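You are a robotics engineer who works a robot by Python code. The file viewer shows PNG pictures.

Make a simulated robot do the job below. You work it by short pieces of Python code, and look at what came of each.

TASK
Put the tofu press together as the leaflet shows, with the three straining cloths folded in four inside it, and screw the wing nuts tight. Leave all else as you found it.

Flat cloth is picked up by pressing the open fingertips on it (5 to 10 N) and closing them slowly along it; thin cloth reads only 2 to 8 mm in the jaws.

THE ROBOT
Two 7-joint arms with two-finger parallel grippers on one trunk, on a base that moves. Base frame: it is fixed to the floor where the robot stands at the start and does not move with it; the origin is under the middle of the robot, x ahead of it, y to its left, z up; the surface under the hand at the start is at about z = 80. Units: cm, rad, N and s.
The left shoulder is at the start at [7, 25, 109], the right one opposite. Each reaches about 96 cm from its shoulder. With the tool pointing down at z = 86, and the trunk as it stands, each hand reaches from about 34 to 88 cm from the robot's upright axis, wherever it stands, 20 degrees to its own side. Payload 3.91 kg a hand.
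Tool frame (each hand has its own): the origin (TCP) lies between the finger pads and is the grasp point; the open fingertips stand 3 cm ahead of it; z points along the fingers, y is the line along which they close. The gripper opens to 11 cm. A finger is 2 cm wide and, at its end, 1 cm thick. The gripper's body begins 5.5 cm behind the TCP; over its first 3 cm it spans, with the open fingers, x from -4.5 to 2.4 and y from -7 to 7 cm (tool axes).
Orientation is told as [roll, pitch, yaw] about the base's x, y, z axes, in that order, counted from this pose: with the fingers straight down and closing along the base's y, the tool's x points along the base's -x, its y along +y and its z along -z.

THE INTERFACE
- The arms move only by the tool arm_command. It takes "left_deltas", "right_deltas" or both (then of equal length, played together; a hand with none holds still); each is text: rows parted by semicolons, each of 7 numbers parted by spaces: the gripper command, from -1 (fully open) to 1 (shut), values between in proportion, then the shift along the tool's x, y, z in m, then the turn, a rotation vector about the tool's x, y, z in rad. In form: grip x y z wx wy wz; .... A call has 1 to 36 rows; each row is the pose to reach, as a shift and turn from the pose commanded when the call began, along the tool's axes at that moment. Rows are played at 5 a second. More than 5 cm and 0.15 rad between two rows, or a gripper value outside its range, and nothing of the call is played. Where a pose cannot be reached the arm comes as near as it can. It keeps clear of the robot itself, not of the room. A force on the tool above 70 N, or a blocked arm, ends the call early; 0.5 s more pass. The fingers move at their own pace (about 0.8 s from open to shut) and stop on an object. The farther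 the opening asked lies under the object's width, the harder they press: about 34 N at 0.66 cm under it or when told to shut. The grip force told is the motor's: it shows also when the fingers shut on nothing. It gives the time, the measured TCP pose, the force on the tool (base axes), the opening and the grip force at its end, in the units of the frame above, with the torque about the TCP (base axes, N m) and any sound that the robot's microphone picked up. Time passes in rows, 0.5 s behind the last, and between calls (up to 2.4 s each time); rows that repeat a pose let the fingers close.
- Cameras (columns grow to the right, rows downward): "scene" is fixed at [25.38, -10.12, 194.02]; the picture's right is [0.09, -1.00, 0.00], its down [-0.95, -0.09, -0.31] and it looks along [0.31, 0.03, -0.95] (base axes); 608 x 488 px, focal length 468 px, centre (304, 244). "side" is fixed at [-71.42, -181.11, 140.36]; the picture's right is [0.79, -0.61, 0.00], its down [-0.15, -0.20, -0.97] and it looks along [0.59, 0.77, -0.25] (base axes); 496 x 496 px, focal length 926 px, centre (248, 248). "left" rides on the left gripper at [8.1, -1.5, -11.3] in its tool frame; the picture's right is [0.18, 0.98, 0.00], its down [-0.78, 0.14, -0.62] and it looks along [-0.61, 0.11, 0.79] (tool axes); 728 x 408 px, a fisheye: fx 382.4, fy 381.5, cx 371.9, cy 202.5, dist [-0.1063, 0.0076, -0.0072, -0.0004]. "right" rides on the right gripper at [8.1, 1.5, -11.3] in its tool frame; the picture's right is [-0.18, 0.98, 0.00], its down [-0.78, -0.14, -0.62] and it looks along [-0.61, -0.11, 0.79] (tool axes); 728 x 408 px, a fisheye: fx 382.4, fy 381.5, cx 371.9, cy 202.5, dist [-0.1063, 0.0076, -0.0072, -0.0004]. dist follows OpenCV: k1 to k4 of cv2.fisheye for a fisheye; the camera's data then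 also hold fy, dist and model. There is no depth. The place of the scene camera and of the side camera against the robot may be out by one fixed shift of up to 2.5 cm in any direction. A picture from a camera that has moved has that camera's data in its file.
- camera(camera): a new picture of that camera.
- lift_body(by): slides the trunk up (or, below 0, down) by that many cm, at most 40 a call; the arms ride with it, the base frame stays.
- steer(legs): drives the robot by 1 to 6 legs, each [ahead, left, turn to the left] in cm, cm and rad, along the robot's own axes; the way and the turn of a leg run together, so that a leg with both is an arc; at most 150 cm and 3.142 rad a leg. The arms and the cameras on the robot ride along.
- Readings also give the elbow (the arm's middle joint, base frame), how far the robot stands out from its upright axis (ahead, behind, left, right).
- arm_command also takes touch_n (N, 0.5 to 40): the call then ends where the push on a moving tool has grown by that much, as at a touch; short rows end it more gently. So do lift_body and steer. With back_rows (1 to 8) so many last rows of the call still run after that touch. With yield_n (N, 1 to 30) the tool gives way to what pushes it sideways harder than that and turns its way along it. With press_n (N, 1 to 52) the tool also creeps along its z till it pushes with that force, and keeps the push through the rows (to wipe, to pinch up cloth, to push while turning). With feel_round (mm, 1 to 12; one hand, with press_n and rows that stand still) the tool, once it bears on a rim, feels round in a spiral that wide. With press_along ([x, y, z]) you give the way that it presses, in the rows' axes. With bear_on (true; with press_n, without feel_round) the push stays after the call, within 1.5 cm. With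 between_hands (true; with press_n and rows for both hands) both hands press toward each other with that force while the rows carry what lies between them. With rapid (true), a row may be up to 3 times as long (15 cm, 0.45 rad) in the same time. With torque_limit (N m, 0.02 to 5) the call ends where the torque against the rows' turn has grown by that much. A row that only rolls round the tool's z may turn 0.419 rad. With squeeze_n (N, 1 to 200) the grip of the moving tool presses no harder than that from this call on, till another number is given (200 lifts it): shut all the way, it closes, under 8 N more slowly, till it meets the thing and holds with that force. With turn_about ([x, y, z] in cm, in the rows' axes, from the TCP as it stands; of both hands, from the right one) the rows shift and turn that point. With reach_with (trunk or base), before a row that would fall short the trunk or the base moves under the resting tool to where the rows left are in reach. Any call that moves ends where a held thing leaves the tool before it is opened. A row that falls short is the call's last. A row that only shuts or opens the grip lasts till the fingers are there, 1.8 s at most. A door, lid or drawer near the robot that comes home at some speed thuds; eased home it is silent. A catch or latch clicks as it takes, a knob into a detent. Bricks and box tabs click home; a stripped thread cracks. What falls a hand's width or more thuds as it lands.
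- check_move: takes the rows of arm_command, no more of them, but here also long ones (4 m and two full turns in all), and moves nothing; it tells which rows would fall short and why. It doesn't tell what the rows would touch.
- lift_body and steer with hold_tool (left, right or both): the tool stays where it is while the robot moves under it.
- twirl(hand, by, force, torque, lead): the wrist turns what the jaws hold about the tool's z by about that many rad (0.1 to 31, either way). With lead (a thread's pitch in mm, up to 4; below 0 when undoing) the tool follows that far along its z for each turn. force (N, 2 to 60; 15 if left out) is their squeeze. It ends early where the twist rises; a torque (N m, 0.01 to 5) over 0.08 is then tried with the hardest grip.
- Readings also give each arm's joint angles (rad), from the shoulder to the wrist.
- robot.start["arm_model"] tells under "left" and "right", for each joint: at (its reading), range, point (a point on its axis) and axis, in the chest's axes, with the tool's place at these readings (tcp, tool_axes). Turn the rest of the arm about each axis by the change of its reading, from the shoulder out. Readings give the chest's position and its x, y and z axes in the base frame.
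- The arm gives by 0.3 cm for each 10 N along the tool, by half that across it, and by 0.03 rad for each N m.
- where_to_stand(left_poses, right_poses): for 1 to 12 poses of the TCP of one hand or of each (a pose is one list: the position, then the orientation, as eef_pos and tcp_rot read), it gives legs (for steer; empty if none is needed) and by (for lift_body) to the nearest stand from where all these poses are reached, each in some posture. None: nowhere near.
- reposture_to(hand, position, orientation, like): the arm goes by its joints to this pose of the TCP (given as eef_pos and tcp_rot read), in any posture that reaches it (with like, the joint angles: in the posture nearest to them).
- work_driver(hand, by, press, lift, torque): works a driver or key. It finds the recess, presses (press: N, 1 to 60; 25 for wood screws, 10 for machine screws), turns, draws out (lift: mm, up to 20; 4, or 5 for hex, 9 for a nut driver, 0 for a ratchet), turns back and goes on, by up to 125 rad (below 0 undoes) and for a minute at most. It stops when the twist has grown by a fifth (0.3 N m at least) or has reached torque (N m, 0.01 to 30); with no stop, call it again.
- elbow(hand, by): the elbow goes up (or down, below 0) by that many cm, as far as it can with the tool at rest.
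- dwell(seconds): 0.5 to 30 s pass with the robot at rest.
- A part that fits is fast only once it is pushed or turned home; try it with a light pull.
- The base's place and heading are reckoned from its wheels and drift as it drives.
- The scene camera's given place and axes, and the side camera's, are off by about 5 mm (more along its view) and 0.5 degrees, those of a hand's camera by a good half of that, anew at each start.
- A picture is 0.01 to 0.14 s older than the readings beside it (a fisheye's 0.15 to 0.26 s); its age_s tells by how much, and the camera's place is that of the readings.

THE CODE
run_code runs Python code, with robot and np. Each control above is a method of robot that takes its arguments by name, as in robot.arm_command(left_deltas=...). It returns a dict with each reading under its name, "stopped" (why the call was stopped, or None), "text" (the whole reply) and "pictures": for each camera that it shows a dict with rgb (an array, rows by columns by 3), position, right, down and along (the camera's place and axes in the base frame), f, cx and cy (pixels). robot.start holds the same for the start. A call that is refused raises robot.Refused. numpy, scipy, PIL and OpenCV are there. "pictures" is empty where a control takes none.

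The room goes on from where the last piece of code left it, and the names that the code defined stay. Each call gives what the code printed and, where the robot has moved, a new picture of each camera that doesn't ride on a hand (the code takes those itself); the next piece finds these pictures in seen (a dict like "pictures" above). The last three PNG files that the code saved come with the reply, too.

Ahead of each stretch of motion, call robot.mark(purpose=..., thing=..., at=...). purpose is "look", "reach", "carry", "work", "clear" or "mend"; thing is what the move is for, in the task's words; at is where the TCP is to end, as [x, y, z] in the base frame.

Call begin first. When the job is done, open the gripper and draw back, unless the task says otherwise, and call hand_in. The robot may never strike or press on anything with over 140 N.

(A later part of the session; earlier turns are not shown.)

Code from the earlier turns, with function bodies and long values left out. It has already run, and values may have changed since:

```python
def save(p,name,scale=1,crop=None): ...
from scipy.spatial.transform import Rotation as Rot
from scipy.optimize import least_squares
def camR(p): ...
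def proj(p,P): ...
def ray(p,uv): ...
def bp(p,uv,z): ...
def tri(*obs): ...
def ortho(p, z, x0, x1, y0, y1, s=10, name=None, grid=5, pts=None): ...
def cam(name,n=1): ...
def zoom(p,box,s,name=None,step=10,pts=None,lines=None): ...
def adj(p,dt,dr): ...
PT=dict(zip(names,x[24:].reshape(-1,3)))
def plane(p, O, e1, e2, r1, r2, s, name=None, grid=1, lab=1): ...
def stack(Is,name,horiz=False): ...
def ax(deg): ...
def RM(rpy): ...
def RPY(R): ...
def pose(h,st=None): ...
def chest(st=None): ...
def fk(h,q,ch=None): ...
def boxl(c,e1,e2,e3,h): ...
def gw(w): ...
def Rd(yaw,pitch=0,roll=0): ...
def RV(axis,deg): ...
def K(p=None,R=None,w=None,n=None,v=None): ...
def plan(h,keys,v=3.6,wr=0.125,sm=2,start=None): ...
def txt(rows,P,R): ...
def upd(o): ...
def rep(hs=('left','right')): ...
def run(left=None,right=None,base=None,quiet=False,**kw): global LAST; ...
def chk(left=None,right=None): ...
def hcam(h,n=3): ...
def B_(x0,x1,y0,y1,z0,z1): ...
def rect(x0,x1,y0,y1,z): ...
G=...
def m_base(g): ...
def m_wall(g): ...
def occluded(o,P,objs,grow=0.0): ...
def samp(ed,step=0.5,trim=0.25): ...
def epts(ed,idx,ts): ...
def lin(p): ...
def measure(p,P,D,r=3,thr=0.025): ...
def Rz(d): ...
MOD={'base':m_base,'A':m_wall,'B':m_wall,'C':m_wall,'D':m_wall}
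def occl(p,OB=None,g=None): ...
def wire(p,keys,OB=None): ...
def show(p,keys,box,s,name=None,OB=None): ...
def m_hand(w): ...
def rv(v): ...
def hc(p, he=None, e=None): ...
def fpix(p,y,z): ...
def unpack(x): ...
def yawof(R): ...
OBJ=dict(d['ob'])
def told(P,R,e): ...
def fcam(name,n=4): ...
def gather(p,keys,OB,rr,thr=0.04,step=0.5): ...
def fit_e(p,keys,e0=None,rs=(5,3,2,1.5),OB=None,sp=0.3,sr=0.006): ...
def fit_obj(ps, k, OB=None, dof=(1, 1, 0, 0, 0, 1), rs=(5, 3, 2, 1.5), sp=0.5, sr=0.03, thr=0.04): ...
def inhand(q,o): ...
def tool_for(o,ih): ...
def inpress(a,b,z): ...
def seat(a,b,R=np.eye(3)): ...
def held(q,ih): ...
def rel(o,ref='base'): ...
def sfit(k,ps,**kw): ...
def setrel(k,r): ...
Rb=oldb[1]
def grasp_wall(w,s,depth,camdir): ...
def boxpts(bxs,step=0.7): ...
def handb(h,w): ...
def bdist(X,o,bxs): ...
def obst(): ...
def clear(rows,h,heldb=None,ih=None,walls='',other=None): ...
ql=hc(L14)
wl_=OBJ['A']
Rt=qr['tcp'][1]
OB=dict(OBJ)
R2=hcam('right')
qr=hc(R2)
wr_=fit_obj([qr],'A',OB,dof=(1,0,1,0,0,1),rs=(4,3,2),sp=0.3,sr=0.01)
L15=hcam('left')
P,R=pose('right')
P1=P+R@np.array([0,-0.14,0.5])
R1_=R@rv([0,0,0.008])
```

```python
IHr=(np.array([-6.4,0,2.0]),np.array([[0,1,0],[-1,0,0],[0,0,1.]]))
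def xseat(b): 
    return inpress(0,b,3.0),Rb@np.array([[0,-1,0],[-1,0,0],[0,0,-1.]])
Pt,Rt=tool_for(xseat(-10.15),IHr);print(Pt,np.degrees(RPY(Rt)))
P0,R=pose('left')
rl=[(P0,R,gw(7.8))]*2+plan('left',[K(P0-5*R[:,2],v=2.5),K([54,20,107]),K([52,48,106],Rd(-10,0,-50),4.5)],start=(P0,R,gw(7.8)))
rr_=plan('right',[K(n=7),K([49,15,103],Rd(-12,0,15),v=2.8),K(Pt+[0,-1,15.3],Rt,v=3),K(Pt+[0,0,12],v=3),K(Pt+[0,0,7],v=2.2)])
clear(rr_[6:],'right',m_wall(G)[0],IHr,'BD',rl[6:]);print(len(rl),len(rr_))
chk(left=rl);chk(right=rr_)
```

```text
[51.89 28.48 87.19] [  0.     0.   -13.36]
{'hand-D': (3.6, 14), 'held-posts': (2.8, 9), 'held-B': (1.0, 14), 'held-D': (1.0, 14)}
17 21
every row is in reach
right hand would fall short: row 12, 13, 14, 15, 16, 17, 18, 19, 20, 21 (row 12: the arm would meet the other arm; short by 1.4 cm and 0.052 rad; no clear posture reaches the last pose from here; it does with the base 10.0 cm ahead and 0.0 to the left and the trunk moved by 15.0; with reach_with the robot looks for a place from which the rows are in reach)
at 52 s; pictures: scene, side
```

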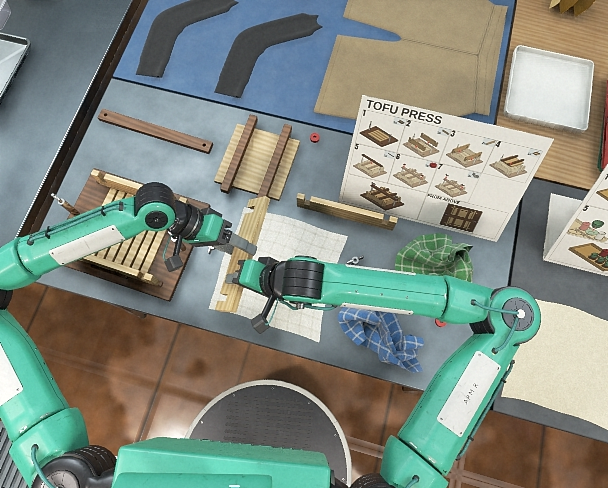

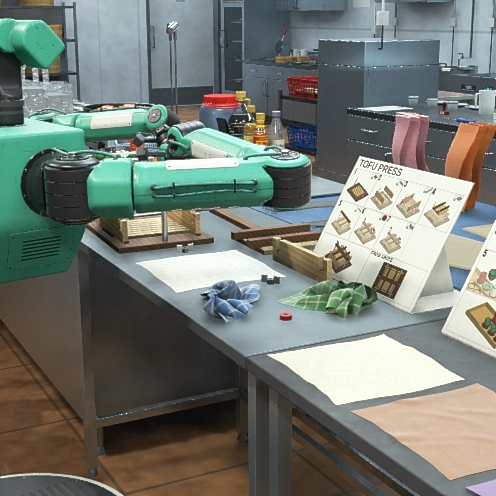

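```python
def ok(left=None,right=None):
    D={h:list(r) for h,r in(('left',left),('right',right)) if r};n=max(len(r) for r in D.values())
    for h in D: D[h]+=[D[h][-1]]*(n-len(D[h]))
    idx=np.unique(np.linspace(0,n-1,min(n,36)).round().astype(int))
    t=robot.check_move(**{h+'_deltas':txt([D[h][i] for i in idx],*pose(h)) for h in D})['text']
    if 'every row is in reach' not in t: print(t);return False
    return True
assert ok(rl,rr_)
robot.mark(purpose='carry',thing='first cross wall of the tofu press',at=Pt.round(1).tolist())
run(left=rl,right=rr_)
R3=hcam('right');L16=hcam('left')
OBJ['A']=held(hc(R3),IHr)
ER3=fit_e(R3,['base','B','D'],None,rs=(9,6,4,3,2));qr=hc(R3,None,ER3);OBJ['A']=held(qr,IHr)
L16['extra']=[(qr['tcp'],handb('right',1.4),0.3)]
E16=fit_e(L16,['base','B','D'],None,rs=(6,4,3,2));ql=hc(L16,None,E16)
show(qr,['base','B','D','A'],(150,0,650,280),3,'a.png');show(ql,['base','B','D','A'],(100,0,600,280),3,'b.png')
```

```text
["left joints allow a turn about the tool's z of: [3.142, -2.967]", "right joints allow a turn about the tool's z of: [4.538, -1.396]"]
t 58.2 rows 21
left p [ 52.02  47.96 106.03] rpy [-50.1   0.1 -10. ] F [0.8, -0.2, -0.1] T [0.03, 0.06, -0.09] w 4.63 gf 0.0 q [ 1.55  1.33 -1.29  1.44  2.43 -1.79  0.15]
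right p [52.12 28.47 94.12] rpy [ -0.1   0.3 -13.6] F [0.3, -0.3, -1.1] T [0.05, 0.11, 0.01] w 1.37 gf 34.2 q [ 1.75 -0.4  -1.67  0.99 -1.34  1.52 -1.53]
e [-0.26  0.18  0.39] [-0.28  0.2  -0.02] n 641 med px 0.36
e [ 0.31 -0.   -0.33] [0.37 0.89 0.08] n 642 med px 0.14
at 58 s; pictures: scene, side, a.png, b.png
```

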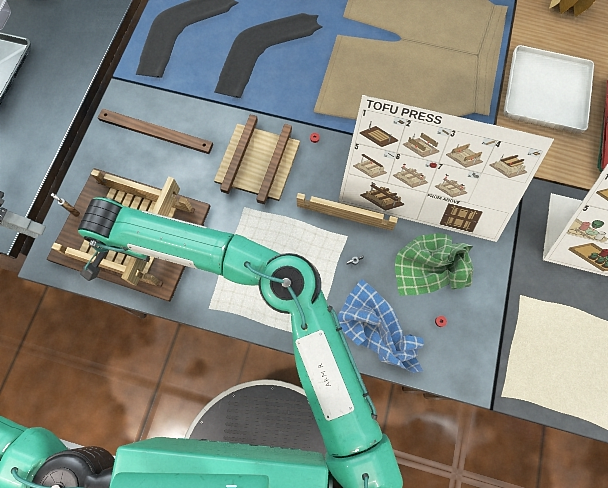

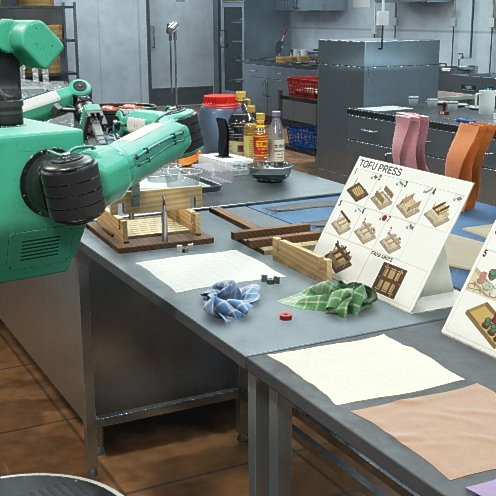

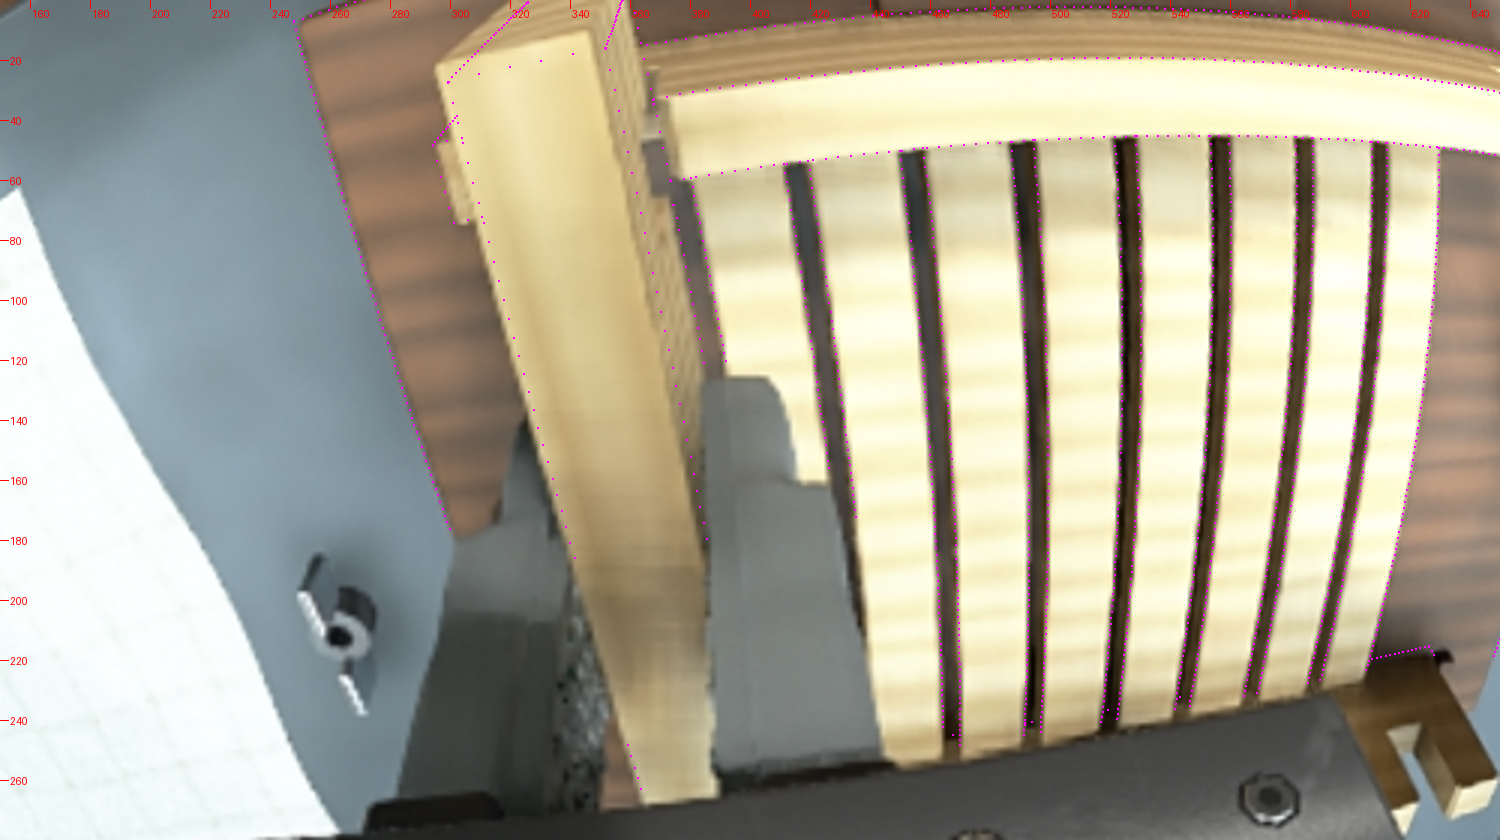

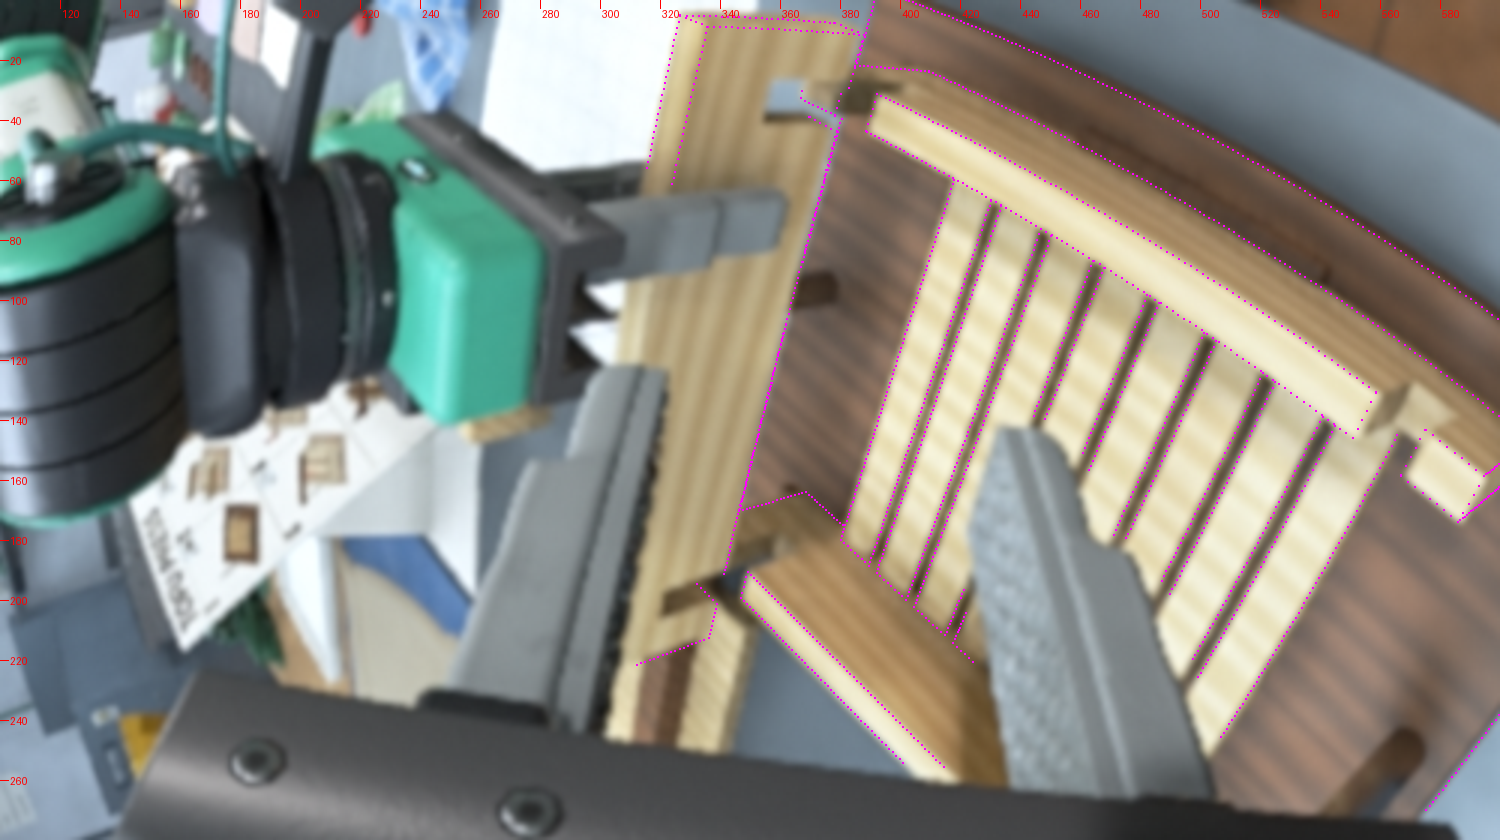

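```python
def m_wall(g):
    t,l,h=g['wt'],g['wl'],g['wh']/2
    bx=[B_(-t,t,-l,l,-h,0)];ed=rect(-t,t,-l,l,-h)
    for y0,y1 in((-l,-g['n1']),(-g['n0'],g['n0']),(g['n1'],l)):
        bx.append(B_(-t,t,y0,y1,0,h));ed+=rect(-t,t,y0,y1,h)
    for s in(-t,t):
        for y in(-l,l): ed.append(((s,y,-h),(s,y,h)))
        for y in(-g['n1'],-g['n0'],g['n0'],g['n1']): ed.append(((s,y,0.3),(s,y,h)))
    return bx,ed
for k in 'ABCD':MOD[k]=m_wall
def rrel(k,R0_=np.eye(3)):
    c,R=rel(OBJ[k]);print('  rel',k,c,np.degrees(Rot.from_matrix(R@R0_.T).as_rotvec()))
XR=np.array([[0,-1,0],[-1,0,0],[0,0,-1.]])
for i in range(2):
    ER3=fit_e(R3,['base','D','B'],ER3,rs=(2,1.5));qr=hc(R3,None,ER3);E16=fit_e(L16,['base','D','B'],E16,rs=(2,1.5));ql=hc(L16,None,E16)
    sfit('A',[qr,ql],dof=(1,1,1,1,1,1),rs=(6,4,3,2) if i==0 else (2,1.5),sr=0.01,thr=0.03);rrel('A',XR)
    sfit('D',[qr,ql],rs=(3,2));rrel('D');sfit('B',[qr,ql],rs=(3,2));rrel('B')
print(inhand(qr,OBJ['A']))
stack([show(qr,['base','B','D','A'],(270,0,430,280),3.5),show(ql,['base','B','D','A'],(290,0,450,280),3.5)],'a.png',True)
```

```text
e [-0.26  0.17  0.4 ] [-0.27  0.2  -0.02] n 646 med px 0.36
e [ 0.3  -0.02 -0.33] [0.4  0.89 0.1 ] n 656 med px 0.14
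A moved (own axes) [0.05 0.18 0.06] [-0.13 -0.38 -0.14] -> [57.88 27.12 92.41] -103.52 n 148 med px 0.33
  rel A [ -0.26 -10.09  10.22] [-0.05  0.55 -0.16]
D moved (own axes) [-0.    0.06  0.  ] [0.   0.   0.09] -> [50.6  39.25 85.17] -13.27 n 272 med px 0.23
  rel D [-10.14   0.03   2.98] [0.   0.   0.09]
B moved (own axes) [0.06 0.01 0.  ] [ 0.    0.   -0.68] -> [70.42 34.52 85.17] -14.04 n 60 med px 0.23
  rel B [10.23  0.01  2.98] [ 0.    0.   -0.68]
e [-0.25  0.19  0.4 ] [-0.32  0.22 -0.  ] n 643 med px 0.35
e [ 0.28 -0.02 -0.32] [0.41 0.85 0.11] n 655 med px 0.14
A moved (own axes) [-0.01 -0.   -0.01] [0.01 0.03 0.02] -> [57.88 27.12 92.42] -103.54 n 148 med px 0.35
  rel A [ -0.26 -10.08  10.23] [-0.08  0.54 -0.18]
D moved (own axes) [-0.    0.01  0.  ] [0.   0.   0.02] -> [50.6  39.26 85.17] -13.26 n 270 med px 0.23
  rel D [-10.15   0.04   2.98] [0.   0.   0.11]
B moved (own axes) [ 0.01 -0.01  0.  ] [0.   0.   0.08] -> [70.43 34.5  85.17] -13.96 n 60 med px 0.21
  rel B [10.24 -0.    2.98] [ 0.   0.  -0.6]
(array([-6.22, -0.05,  2.05]), array([[-0.  ,  1.  ,  0.  ],
       [-1.  , -0.  ,  0.01],
       [ 0.01, -0.  ,  1.  ]]))
at 58 s; pictures: a.png
```

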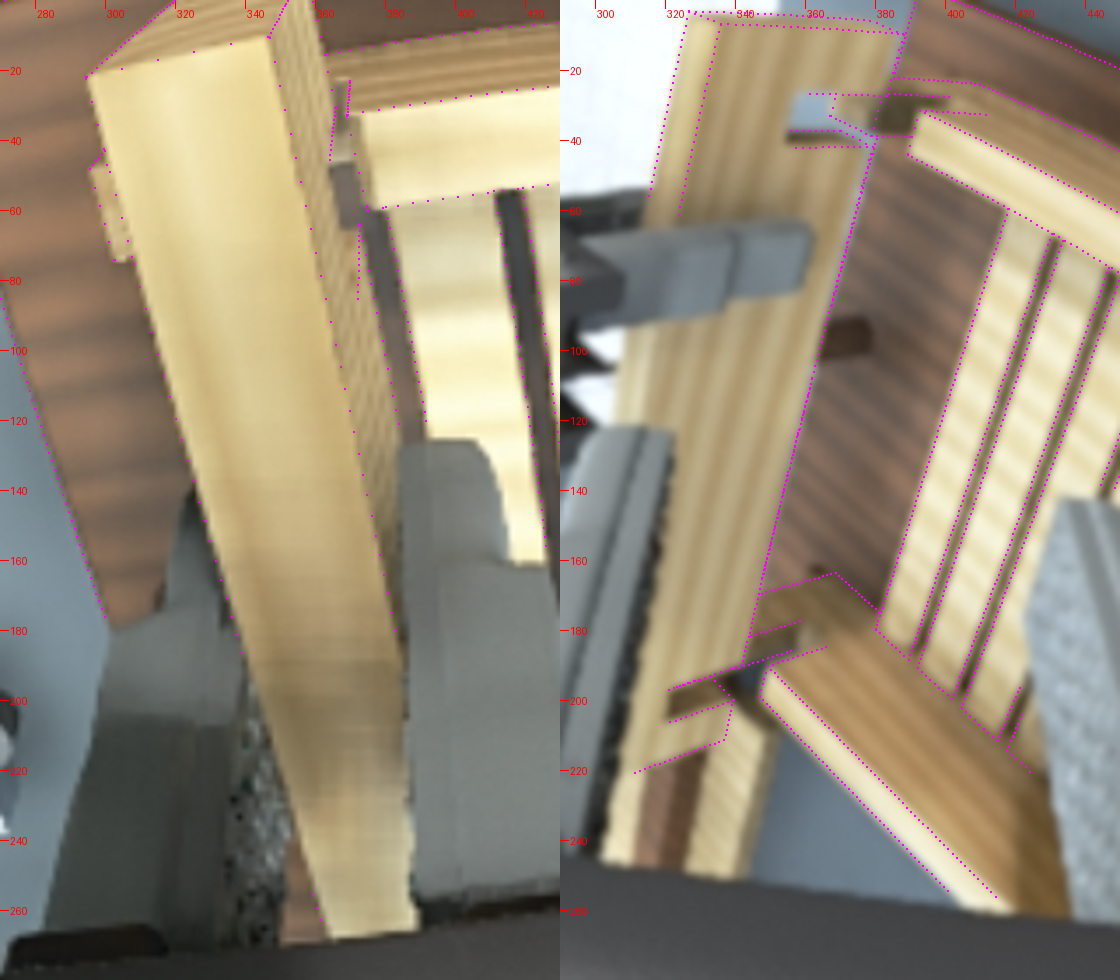

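```python
def servo(h,q,cur,tgt):
    # told pose that takes the held thing from cur to tgt
    Pt,Rt=q['tcp'];dR=tgt[1]@cur[1].T;Pn=tgt[0]+dR@(Pt-cur[0]);P,R=pose(h)
    return P+(Pn-Pt),dR@R
tg=(inpress(0.02,-10.13,6.7),Rb@XR)
P,R=servo('right',qr,OBJ['A'],tg);IHr=inhand(qr,OBJ['A'])
P0=pose('right')[0]
run(right=plan('right',[K([P[0],P[1],P0[2]-0.8],R,n=1),K(P,R,v=1.5)],sm=1))
def look2(er,el,k='A',ih=None):
    Rn=hcam('right');Ln=hcam('left');OBJ[k]=held(hc(Rn,None,er),ih)
    er=fit_e(Rn,['base','D','B'],er,rs=(3,2,1.5));qr=hc(Rn,None,er);OBJ[k]=held(qr,ih)
    Ln['extra']=[(qr['tcp'],handb('right',1.4),0.3)]
    el=fit_e(Ln,['base','D','B'],el,rs=(2,1.5));ql=hc(Ln,None,el);rrel(k,XR)
    sfit(k,[qr,ql],dof=(1,1,1,1,1,1),rs=(2,1.5),sr=0.005,thr=0.03);rrel(k,XR)
    return er,el,qr,ql
ER3,E16,qr,ql=look2(ER3,E16,'A',IHr)
stack([zoom(qr,(270,0,430,200),4),zoom(ql,(310,0,470,220),4)],'a.png',True)
```

```text
["right joints allow a turn about the tool's z of: [4.538, -1.396]"]
t 59.4 rows 4
right p [52.37 28.33 90.52] rpy [  0.   -0.1 -13.6] F [0.4, -0.3, -1.0] T [0.03, 0.12, -0.02] w 1.37 gf 33.9 q [ 1.7  -0.39 -1.71  1.   -1.37  1.47 -1.52]
e [-0.29  0.13  0.66] [-0.31  0.38  0.03] n 537 med px 0.35
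e [ 0.31 -0.1  -0.29] [0.39 0.76 0.12] n 612 med px 0.14
  rel A [  0.   -10.22   6.93] [ 0.01  0.3  -0.14]
A moved (own axes) [ 0.01  0.01 -0.08] [-0.17  0.32  0.09] -> [58.1  26.93 89.19] -103.59 n 162 med px 0.27
  rel A [ -0.   -10.22   7.01] [-0.31  0.47 -0.23]
at 59 s; pictures: scene, side, a.png
```

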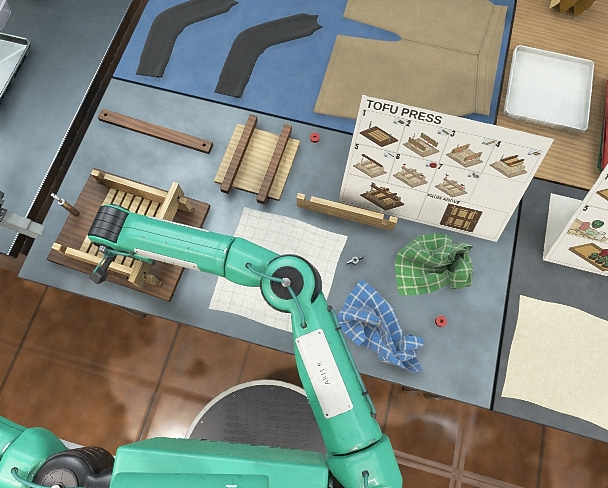

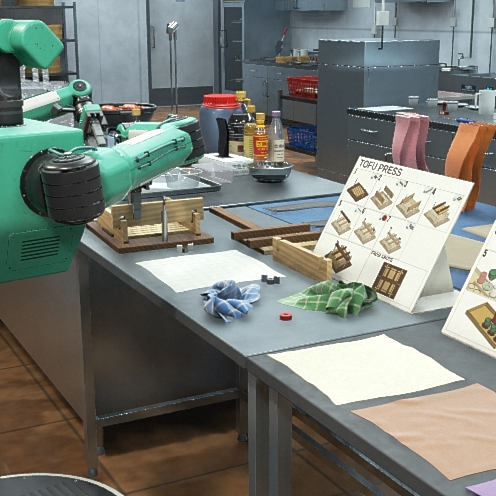

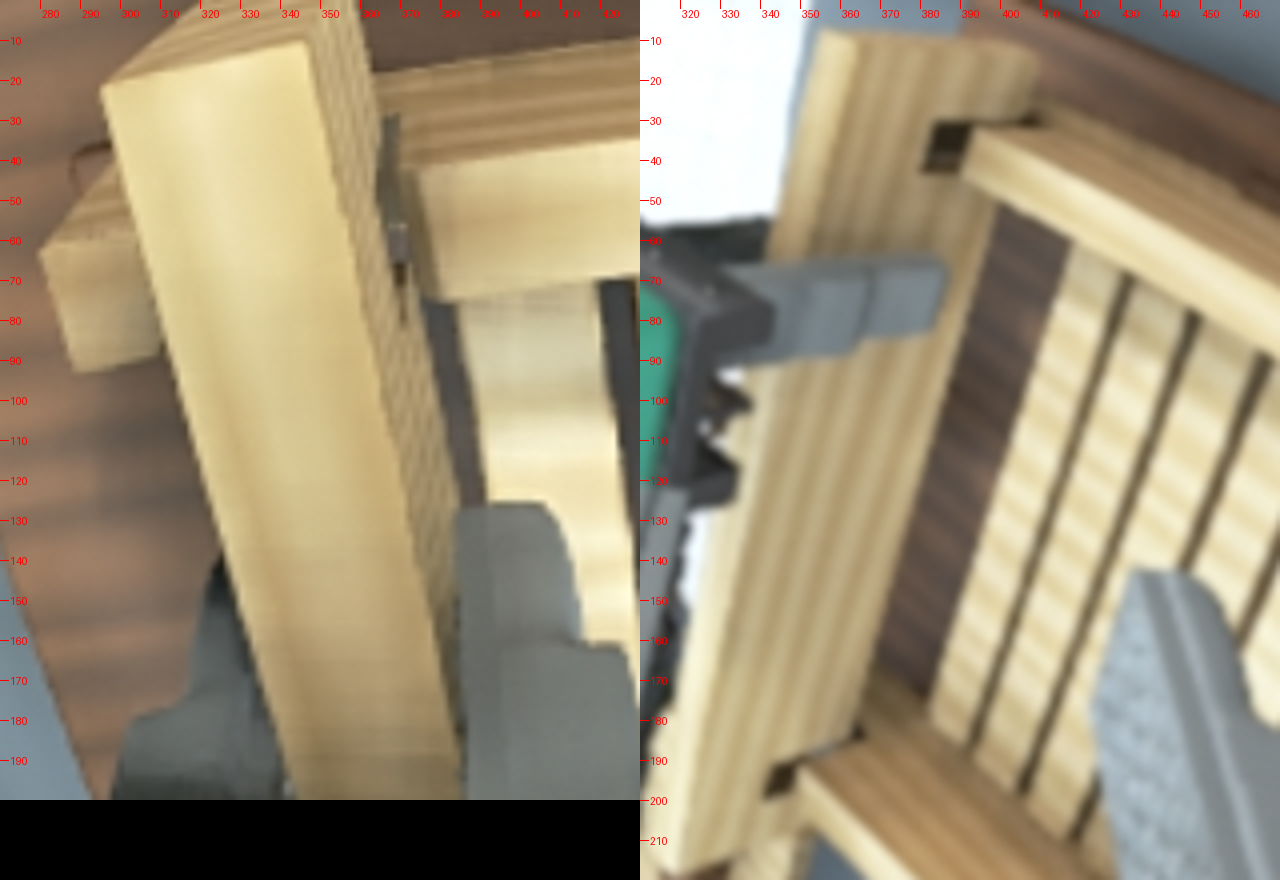

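```python
IHr=inhand(qr,OBJ['A'])
P,R=pose('right');P1=P+Rb@np.array([0.02,0.1,0]);R1_=Rz(0.15)@R
run(right=[(P1+[0,0,-z],R1_,1.0) for z in np.arange(0.3,4.45,0.3)],touch_n=6)
ER3,E16,qr,ql=look2(ER3,E16,'A',IHr)
stack([zoom(qr,(270,0,430,200),4),zoom(ql,(310,0,470,220),4)],'a.png',True)
```

```text
STOPPED: stopped in row 14 (right hand): the force on the tool changed by as much as was asked; the commanded pose now lies on the row's line, as far along as the tool got
["right joints allow a turn about the tool's z of: [4.538, -1.396]", "stopped in row 14 (right hand): the force on the tool changed by as much as was asked; the commanded pose now lies on the row's line, as far along as the tool got"]
t 62.8 rows 14
right p [52.4  28.41 86.76] rpy [  0.   -0.1 -13.6] F [0.6, 0.1, 1.2] T [0.05, 0.19, 0.01] w 1.37 gf 34.3 q [ 1.63 -0.4  -1.74  0.99 -1.43  1.44 -1.52]
e [-0.32  0.16  0.5 ] [-0.33  0.4   0.02] n 398 med px 0.37
e [ 0.26 -0.08 -0.3 ] [0.41 0.64 0.18] n 604 med px 0.15
  rel A [ -0.03 -10.12   3.08] [-0.34  0.48 -0.24]
A moved (own axes) [ 0.   -0.03  0.06] [ 0.23 -0.01 -0.04] -> [58.12 27.02 85.21] -103.56 n 110 med px 0.29
  rel A [ -0.   -10.13   3.02] [-0.33  0.25 -0.2 ]
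at 63 s; pictures: scene, side, a.png
```

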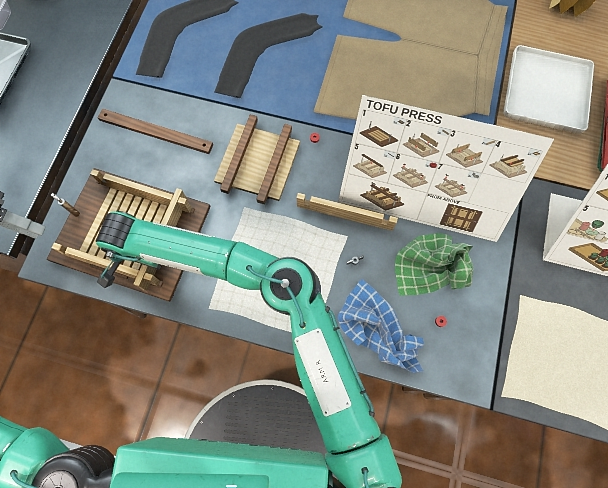

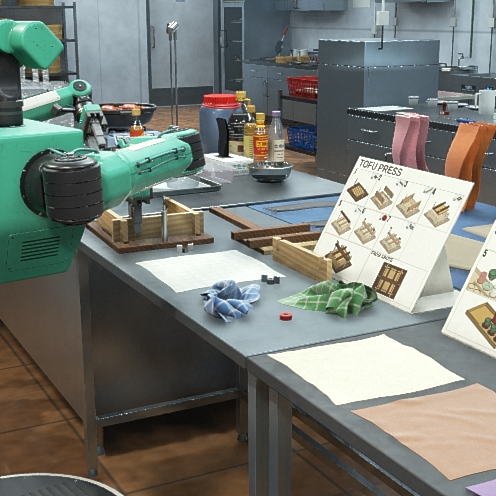

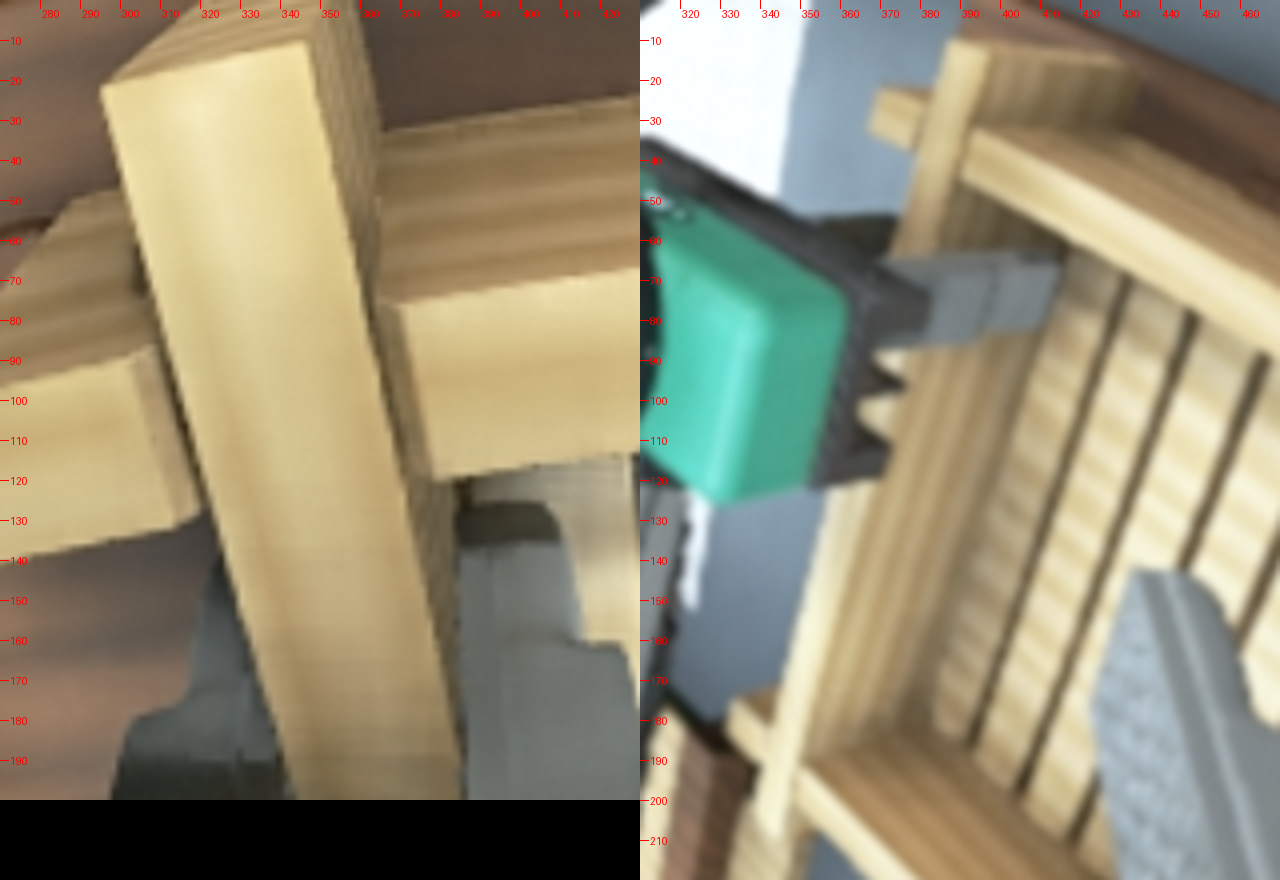

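```python
OBJ['A']=xseat(-10.13);OBJ['B']=seat(10.18,0)
P0,R=pose('right');cC=OBJ['C'][0];RC=Rd(-100.5)
rr_=[(P0,R,gw(3.2))]*2+plan('right',[K(P0+[0,0,7]),K(P0+[-0.5,-2,12]),K([53,12,99],Rd(-35)),K([66,-13,97],Rd(-95)),K([cC[0],cC[1],94.5],RC,3.6)],start=(P0,R,gw(3.2)),v=4)
clear(rr_[3:]+[(np.array([cC[0],cC[1],85.0]),RC,gw(3.4))],'right',walls='BD')
assert ok(right=rr_)
robot.mark(purpose='reach',thing='second cross wall of the tofu press',at=[70.1,-17.8,85.1])
run(right=rr_)
R4=hcam('right');ER4=fit_e(R4,['C'],None,rs=(8,5,3,2),sp=0.3,sr=0.0007)
show(hc(R4,None,ER4),['C'],(0,0,728,300),2.2,'a.png')
```

```text
{'hand-posts': (1.8, 0), 'hand-leaflet': (0.9, 18), 'hand-D': (2.5, 0), 'hand-table': (1.7, 18)}
["right joints allow a turn about the tool's z of: [3.665, -2.269]"]
t 67.9 rows 21
right p [ 70.17 -17.77  94.66] rpy [   0.2    0.  -100.2] F [0.1, -0.5, 0.0] T [0.07, 0.02, 0.0] w 3.47 gf 0.0 q [ 1.77  0.51 -1.77  1.32 -1.38  1.51 -0.6 ]
e [-0.41  0.27  0.78] [-0.01 -1.24 -0.07] n 130 med px 0.3
at 68 s; pictures: scene, side, a.png
```

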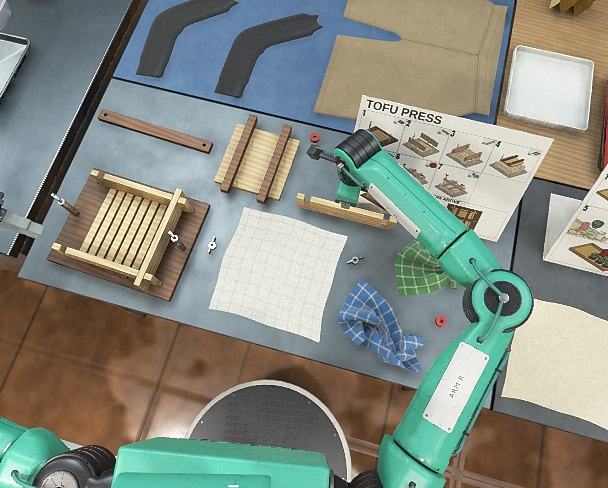

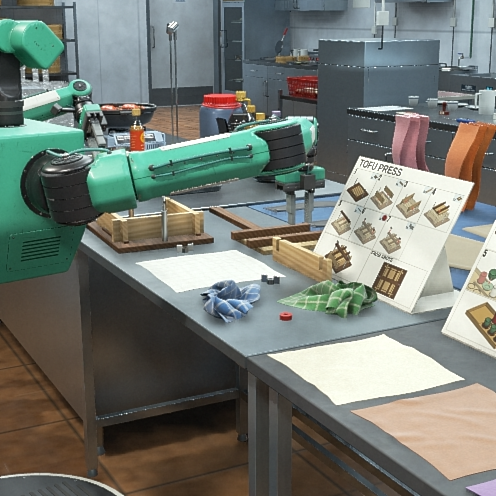

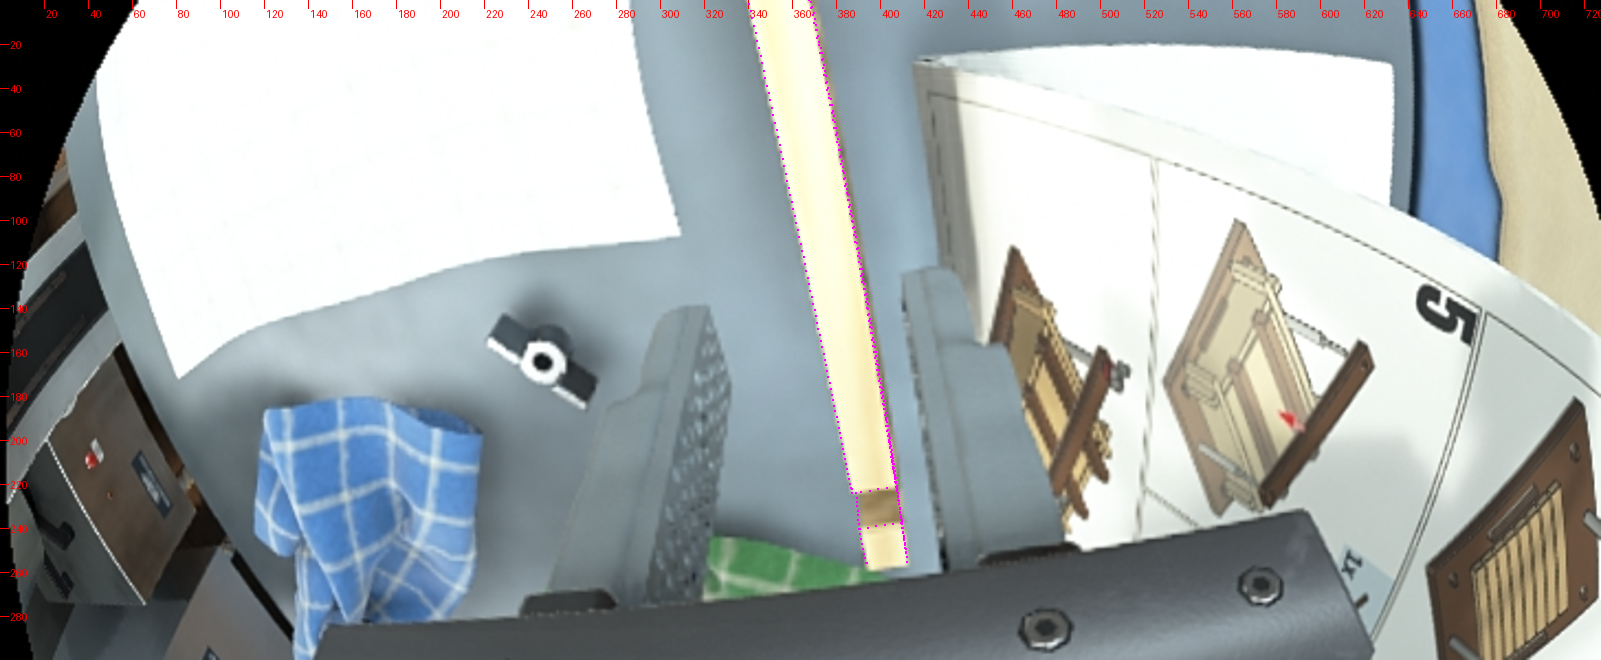

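```python
def rob(r): return np.sign(r)*np.sqrt(2*(np.sqrt(1+r*r)-1))
def fit_e(p,keys,e0=None,rs=(5,3,2,1.5),OB=None,sp=0.3,sr=0.006,wt=0.4,quiet=False):
    OB=OB or OBJ;lin(p);e=np.zeros(6) if e0 is None else e0.copy();ep=e.copy()
    for rr in rs:
        M=gather(hc(p,None,e),keys,OB,rr)
        def res(e):
            q=hc(p,None,e)
            return np.concatenate([wt*rob(((proj(q,Pl@OB[k][1].T+OB[k][0])-m)*n).sum(1)/0.6) for k,Pl,m,n in M]+[(e-ep)[:3]/sp,(e-ep)[3:]/sr])
        s=least_squares(res,e,x_scale='jac');e=s.x
    if not quiet: print('e',e[:3],np.degrees(e[3:]),'n',len(s.fun),'med px',round(0.6/wt*np.median(np.abs(s.fun)),2))
    return e
ER4=fit_e(R4,['C'],np.array([-.2,.2,.5,0,0,0]),rs=(5,3,2),sp=0.2,sr=0.001)
e1=PT['lfTR']-PT['lfTL'];e1/=np.linalg.norm(e1);e2=PT['lfTR']-PT['lfBR'];e2/=np.linalg.norm(e2)
plane(hc(R4,None,ER4),PT['lfBR']-41.95*e1,e1,e2,(-1,20),(-1,27),36,'a.png',0)
P,R=told([cC[0],cC[1],85.2],RC,ER4)
run(right=plan('right',[K(P+[0,0,4],R),K(P,R,3.0,v=2.0)])+[(P,R,1.0)]*3)
R5=hcam('right');qr=hc(R5,None,ER4)
sfit('C',[qr],dof=(1,0,0,0,0,1));IHr=inhand(qr,OBJ['C']);print(IHr[0],IHr[1].round(3))
```

```text
e [-0.23  0.2   0.66] [-0.01 -0.03  0.  ] n 126 med px 0.44
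["right joints allow a turn about the tool's z of: [3.84, -2.269]"]
t 70.3 rows 9
right p [ 70.34 -18.06  84.49] rpy [   0.    -0.2 -100.5] F [0.5, -0.3, -0.2] T [0.04, 0.01, 0.0] w 1.37 gf 34.4 q [ 1.65  0.5  -1.83  1.31 -1.45  1.37 -0.6 ]
C moved (own axes) [-0.01  0.    0.  ] [0.   0.   0.19] -> [ 70.05 -17.84  83.26] -10.31 n 31 med px 0.14
[ 0.01 -0.06  1.9 ] [[ 0.  1. -0.]
 [ 1. -0.  0.]
 [ 0. -0. -1.]]
at 70 s; pictures: scene, side, a.png
```

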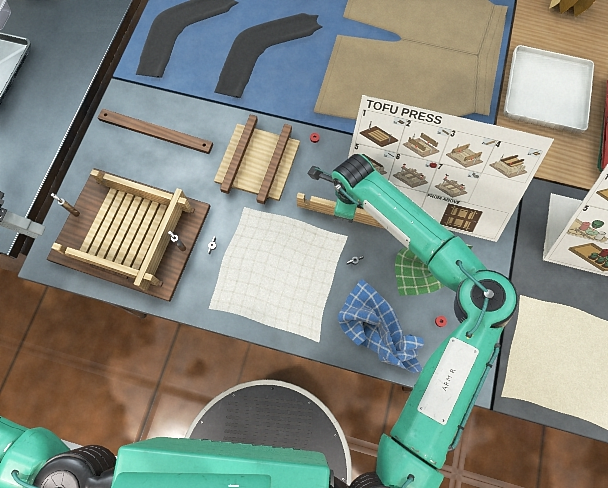

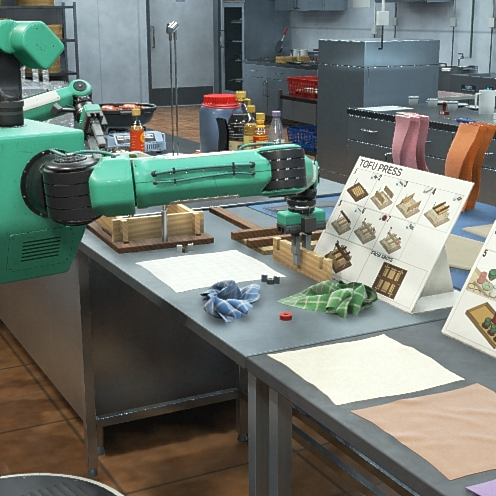

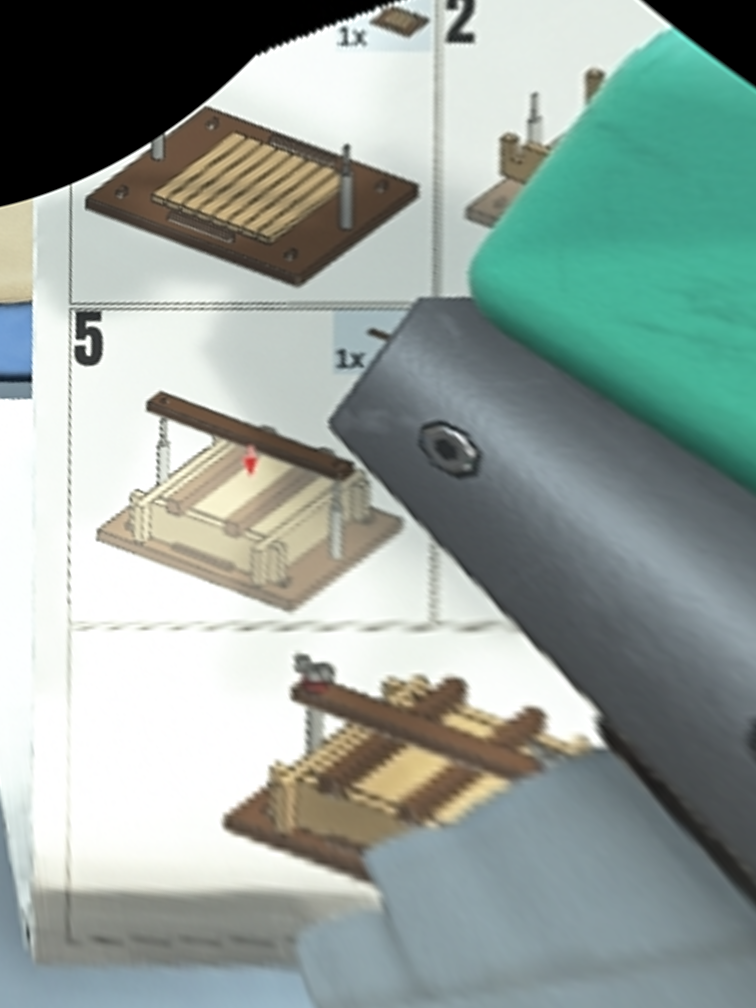

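```python
HR=Rd(-10,0,90);HPr=np.array([52,-1,104.]);wC=(HPr+HR@IHr[0],HR@IHr[1])
PL,RL=grasp_wall(wC,6.3,1.0,np.array([-1,0,0]));print(PL,np.degrees(RPY(RL)))
P0,R=pose('right')
rr_=plan('right',[K(P0+[-0.3,0,3],v=2),K(P0+[-3,0.5,9]),K([58,-11,100],Rd(-62,0,35)),K(HPr,HR)],v=3.4,wr=0.13)
rl=plan('left',[K(n=len(rr_)-15),K(PL-9*RL[:,2],RL,4.5,n=13)])
clear(rr_,'right',m_wall(G)[0],IHr,'',rl);clear(rl,'left',walls='ABD')
pl=inpress(-6.3,10.15,G['wh']-1)
chk(left=[(PL,RL),(pl+[0,0,15],Rd(-13.4)),(pl,Rd(-13.4))])
assert ok(rl,rr_)
robot.mark(purpose='carry',thing='second cross wall, to turn it notches down',at=HPr.tolist())
run(left=rl,right=rr_)
R6=hcam('right');L17=hcam('left')
qr=hc(R6);OBJ['C']=held(qr,IHr)
ql=hc(L17);ql['extra']=[(qr['tcp'],m_hand(1.4)[0],0.3)];lin(ql)
stack([show(ql,['C'],(250,0,500,280),3),show(qr,['C'],(250,0,500,280),3)],'a.png',True)
```

```text
[ 46.45   3.92 103.92] [-90.03  -0.18  -9.83]
{'hand-leaflet': (1.2, 0), 'hand-table': (1.7, 0), 'held-leaflet': (2.0, 0), 'held-table': (-0.2, 0)}
{'hand-posts': (2.9, 22)}
every row is in reach
["left joints allow a turn about the tool's z of: [3.84, -2.793]", "right joints allow a turn about the tool's z of: [4.189, -2.618]"]
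t 76.0 rows 23
left p [ 48.07  12.74 103.88] rpy [-89.7  -0.2  -9.8] F [1.4, 0.5, 0.2] T [0.04, -0.04, -0.2] w 4.63 gf 0.0 q [ 0.99  1.02 -0.97  2.01  2.73 -0.88  0.26]
right p [ 51.97  -0.95 103.97] rpy [ 90.2   0.1 -10. ] F [0.5, 0.1, -1.6] T [0.05, -0.02, 0.07] w 1.37 gf 33.2 q [ 1.82  0.81 -2.    2.1  -2.   -0.34 -1.15]
at 76 s; pictures: scene, side, a.png
```

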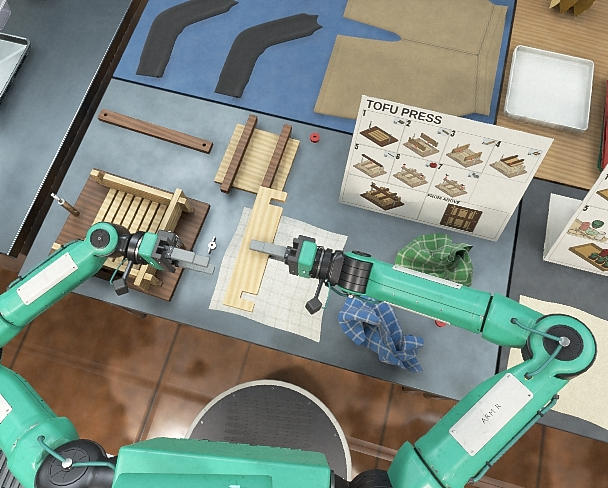

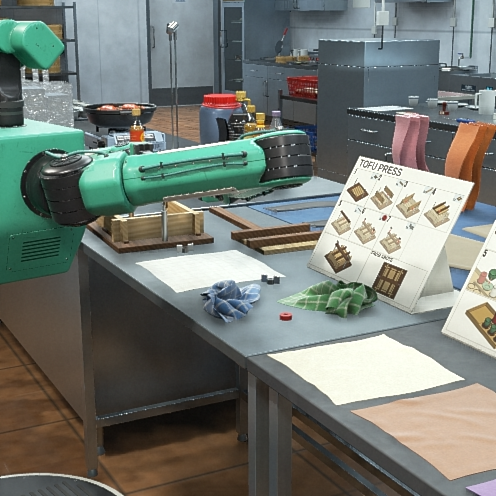

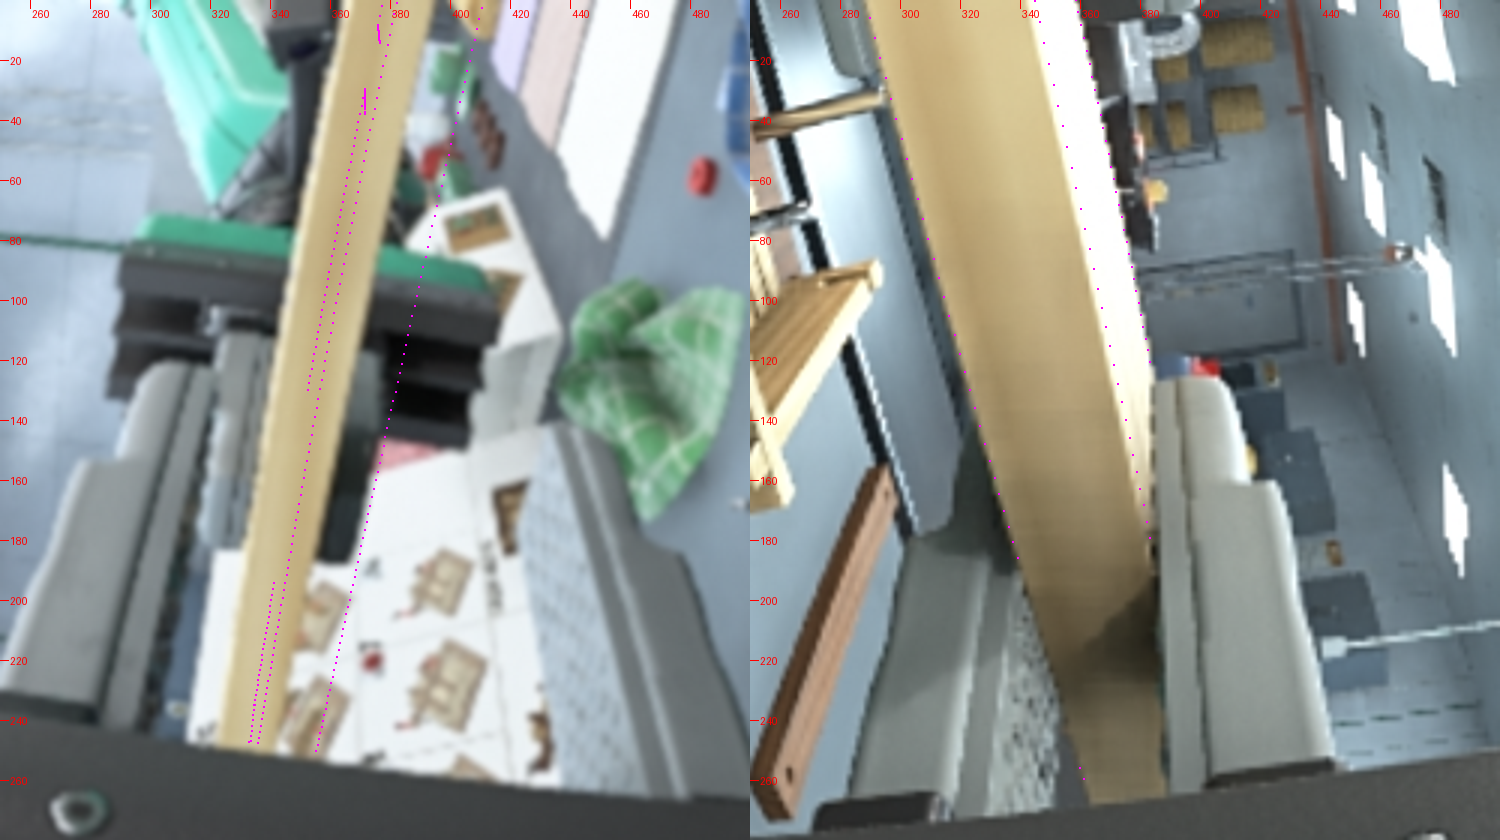

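```python
Rt=ql['tcp'][1];OB=dict(OBJ);OB['C']=(OBJ['C'][0]-0.93*Rt[:,1],OBJ['C'][1])
w_=fit_obj([ql],'C',OB,dof=(1,0,0,0,0,1),rs=(3,2,1.5),sp=0.3,sr=0.01);OB['C']=w_
ih=inhand(ql,w_);print(ih[0],ih[1].round(3))
P,R=pose('left');rz=np.arctan2(ih[1][1,1]*np.sign(ih[1][0,1]),abs(ih[1][0,1]));y0=ih[0][1]-rz*ih[0][0];print(y0,rz)
P1=P+R@np.array([0,y0,ih[0][2]-2.5]);R1_=R@rv([0,0,rz])
robot.mark(purpose='reach',thing='second cross wall, by its plain edge',at=P1.round(1).tolist())
run(left=plan('left',[K(P+R@np.array([0,y0,3.5]),R1_,v=3),K(P1,R1_,3.2,v=2.2)]))
L18=hcam('left');R7=hcam('right');ql=hc(L18);ql['extra']=[(qr['tcp'],m_hand(1.4)[0],0.3)];lin(ql)
w_=fit_obj([ql],'C',OB,dof=(1,1,1,0,0,1),rs=(6,4,3,2),sp=0.3,sr=0.01);OB['C']=w_
ih=inhand(ql,w_);print(ih[0],ih[1].round(3))
stack([show(ql,['C'],(250,0,500,280),3,None,OB),zoom(R7,(250,0,500,280),3)],'a.png',True)
```

```text
C moved (own axes) [-0.03  0.    0.  ] [ 0.    0.   -0.01] -> [ 52.28   0.92 104.82] -120.97 n 99 med px 0.53
[-6.17 -0.97 10.93] [[-0.  1.  0.]
 [-1. -0. -0.]
 [-0. -0.  1.]]
-0.9870893716574931 -0.0029869909683159636
["left joints allow a turn about the tool's z of: [4.014, -2.793]"]
t 77.5 rows 6
left p [ 46.59   4.43 104.85] rpy [-90.2  -0.2  -9.9] F [0.7, 0.2, 0.1] T [0.03, -0.03, -0.11] w 3.33 gf 0.0 q [ 0.97  0.82 -0.94  2.08  2.48 -0.73  0.49]
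C moved (own axes) [0.05 0.09 0.34] [0.   0.   0.85] -> [ 52.14   0.6  104.87] 179.53 n 74 med px 0.54
[-6.13  0.01  2.82] [[ 0.01  1.   -0.  ]
 [-1.    0.01  0.01]
 [ 0.01  0.    1.  ]]
at 78 s; pictures: scene, side, a.png
```

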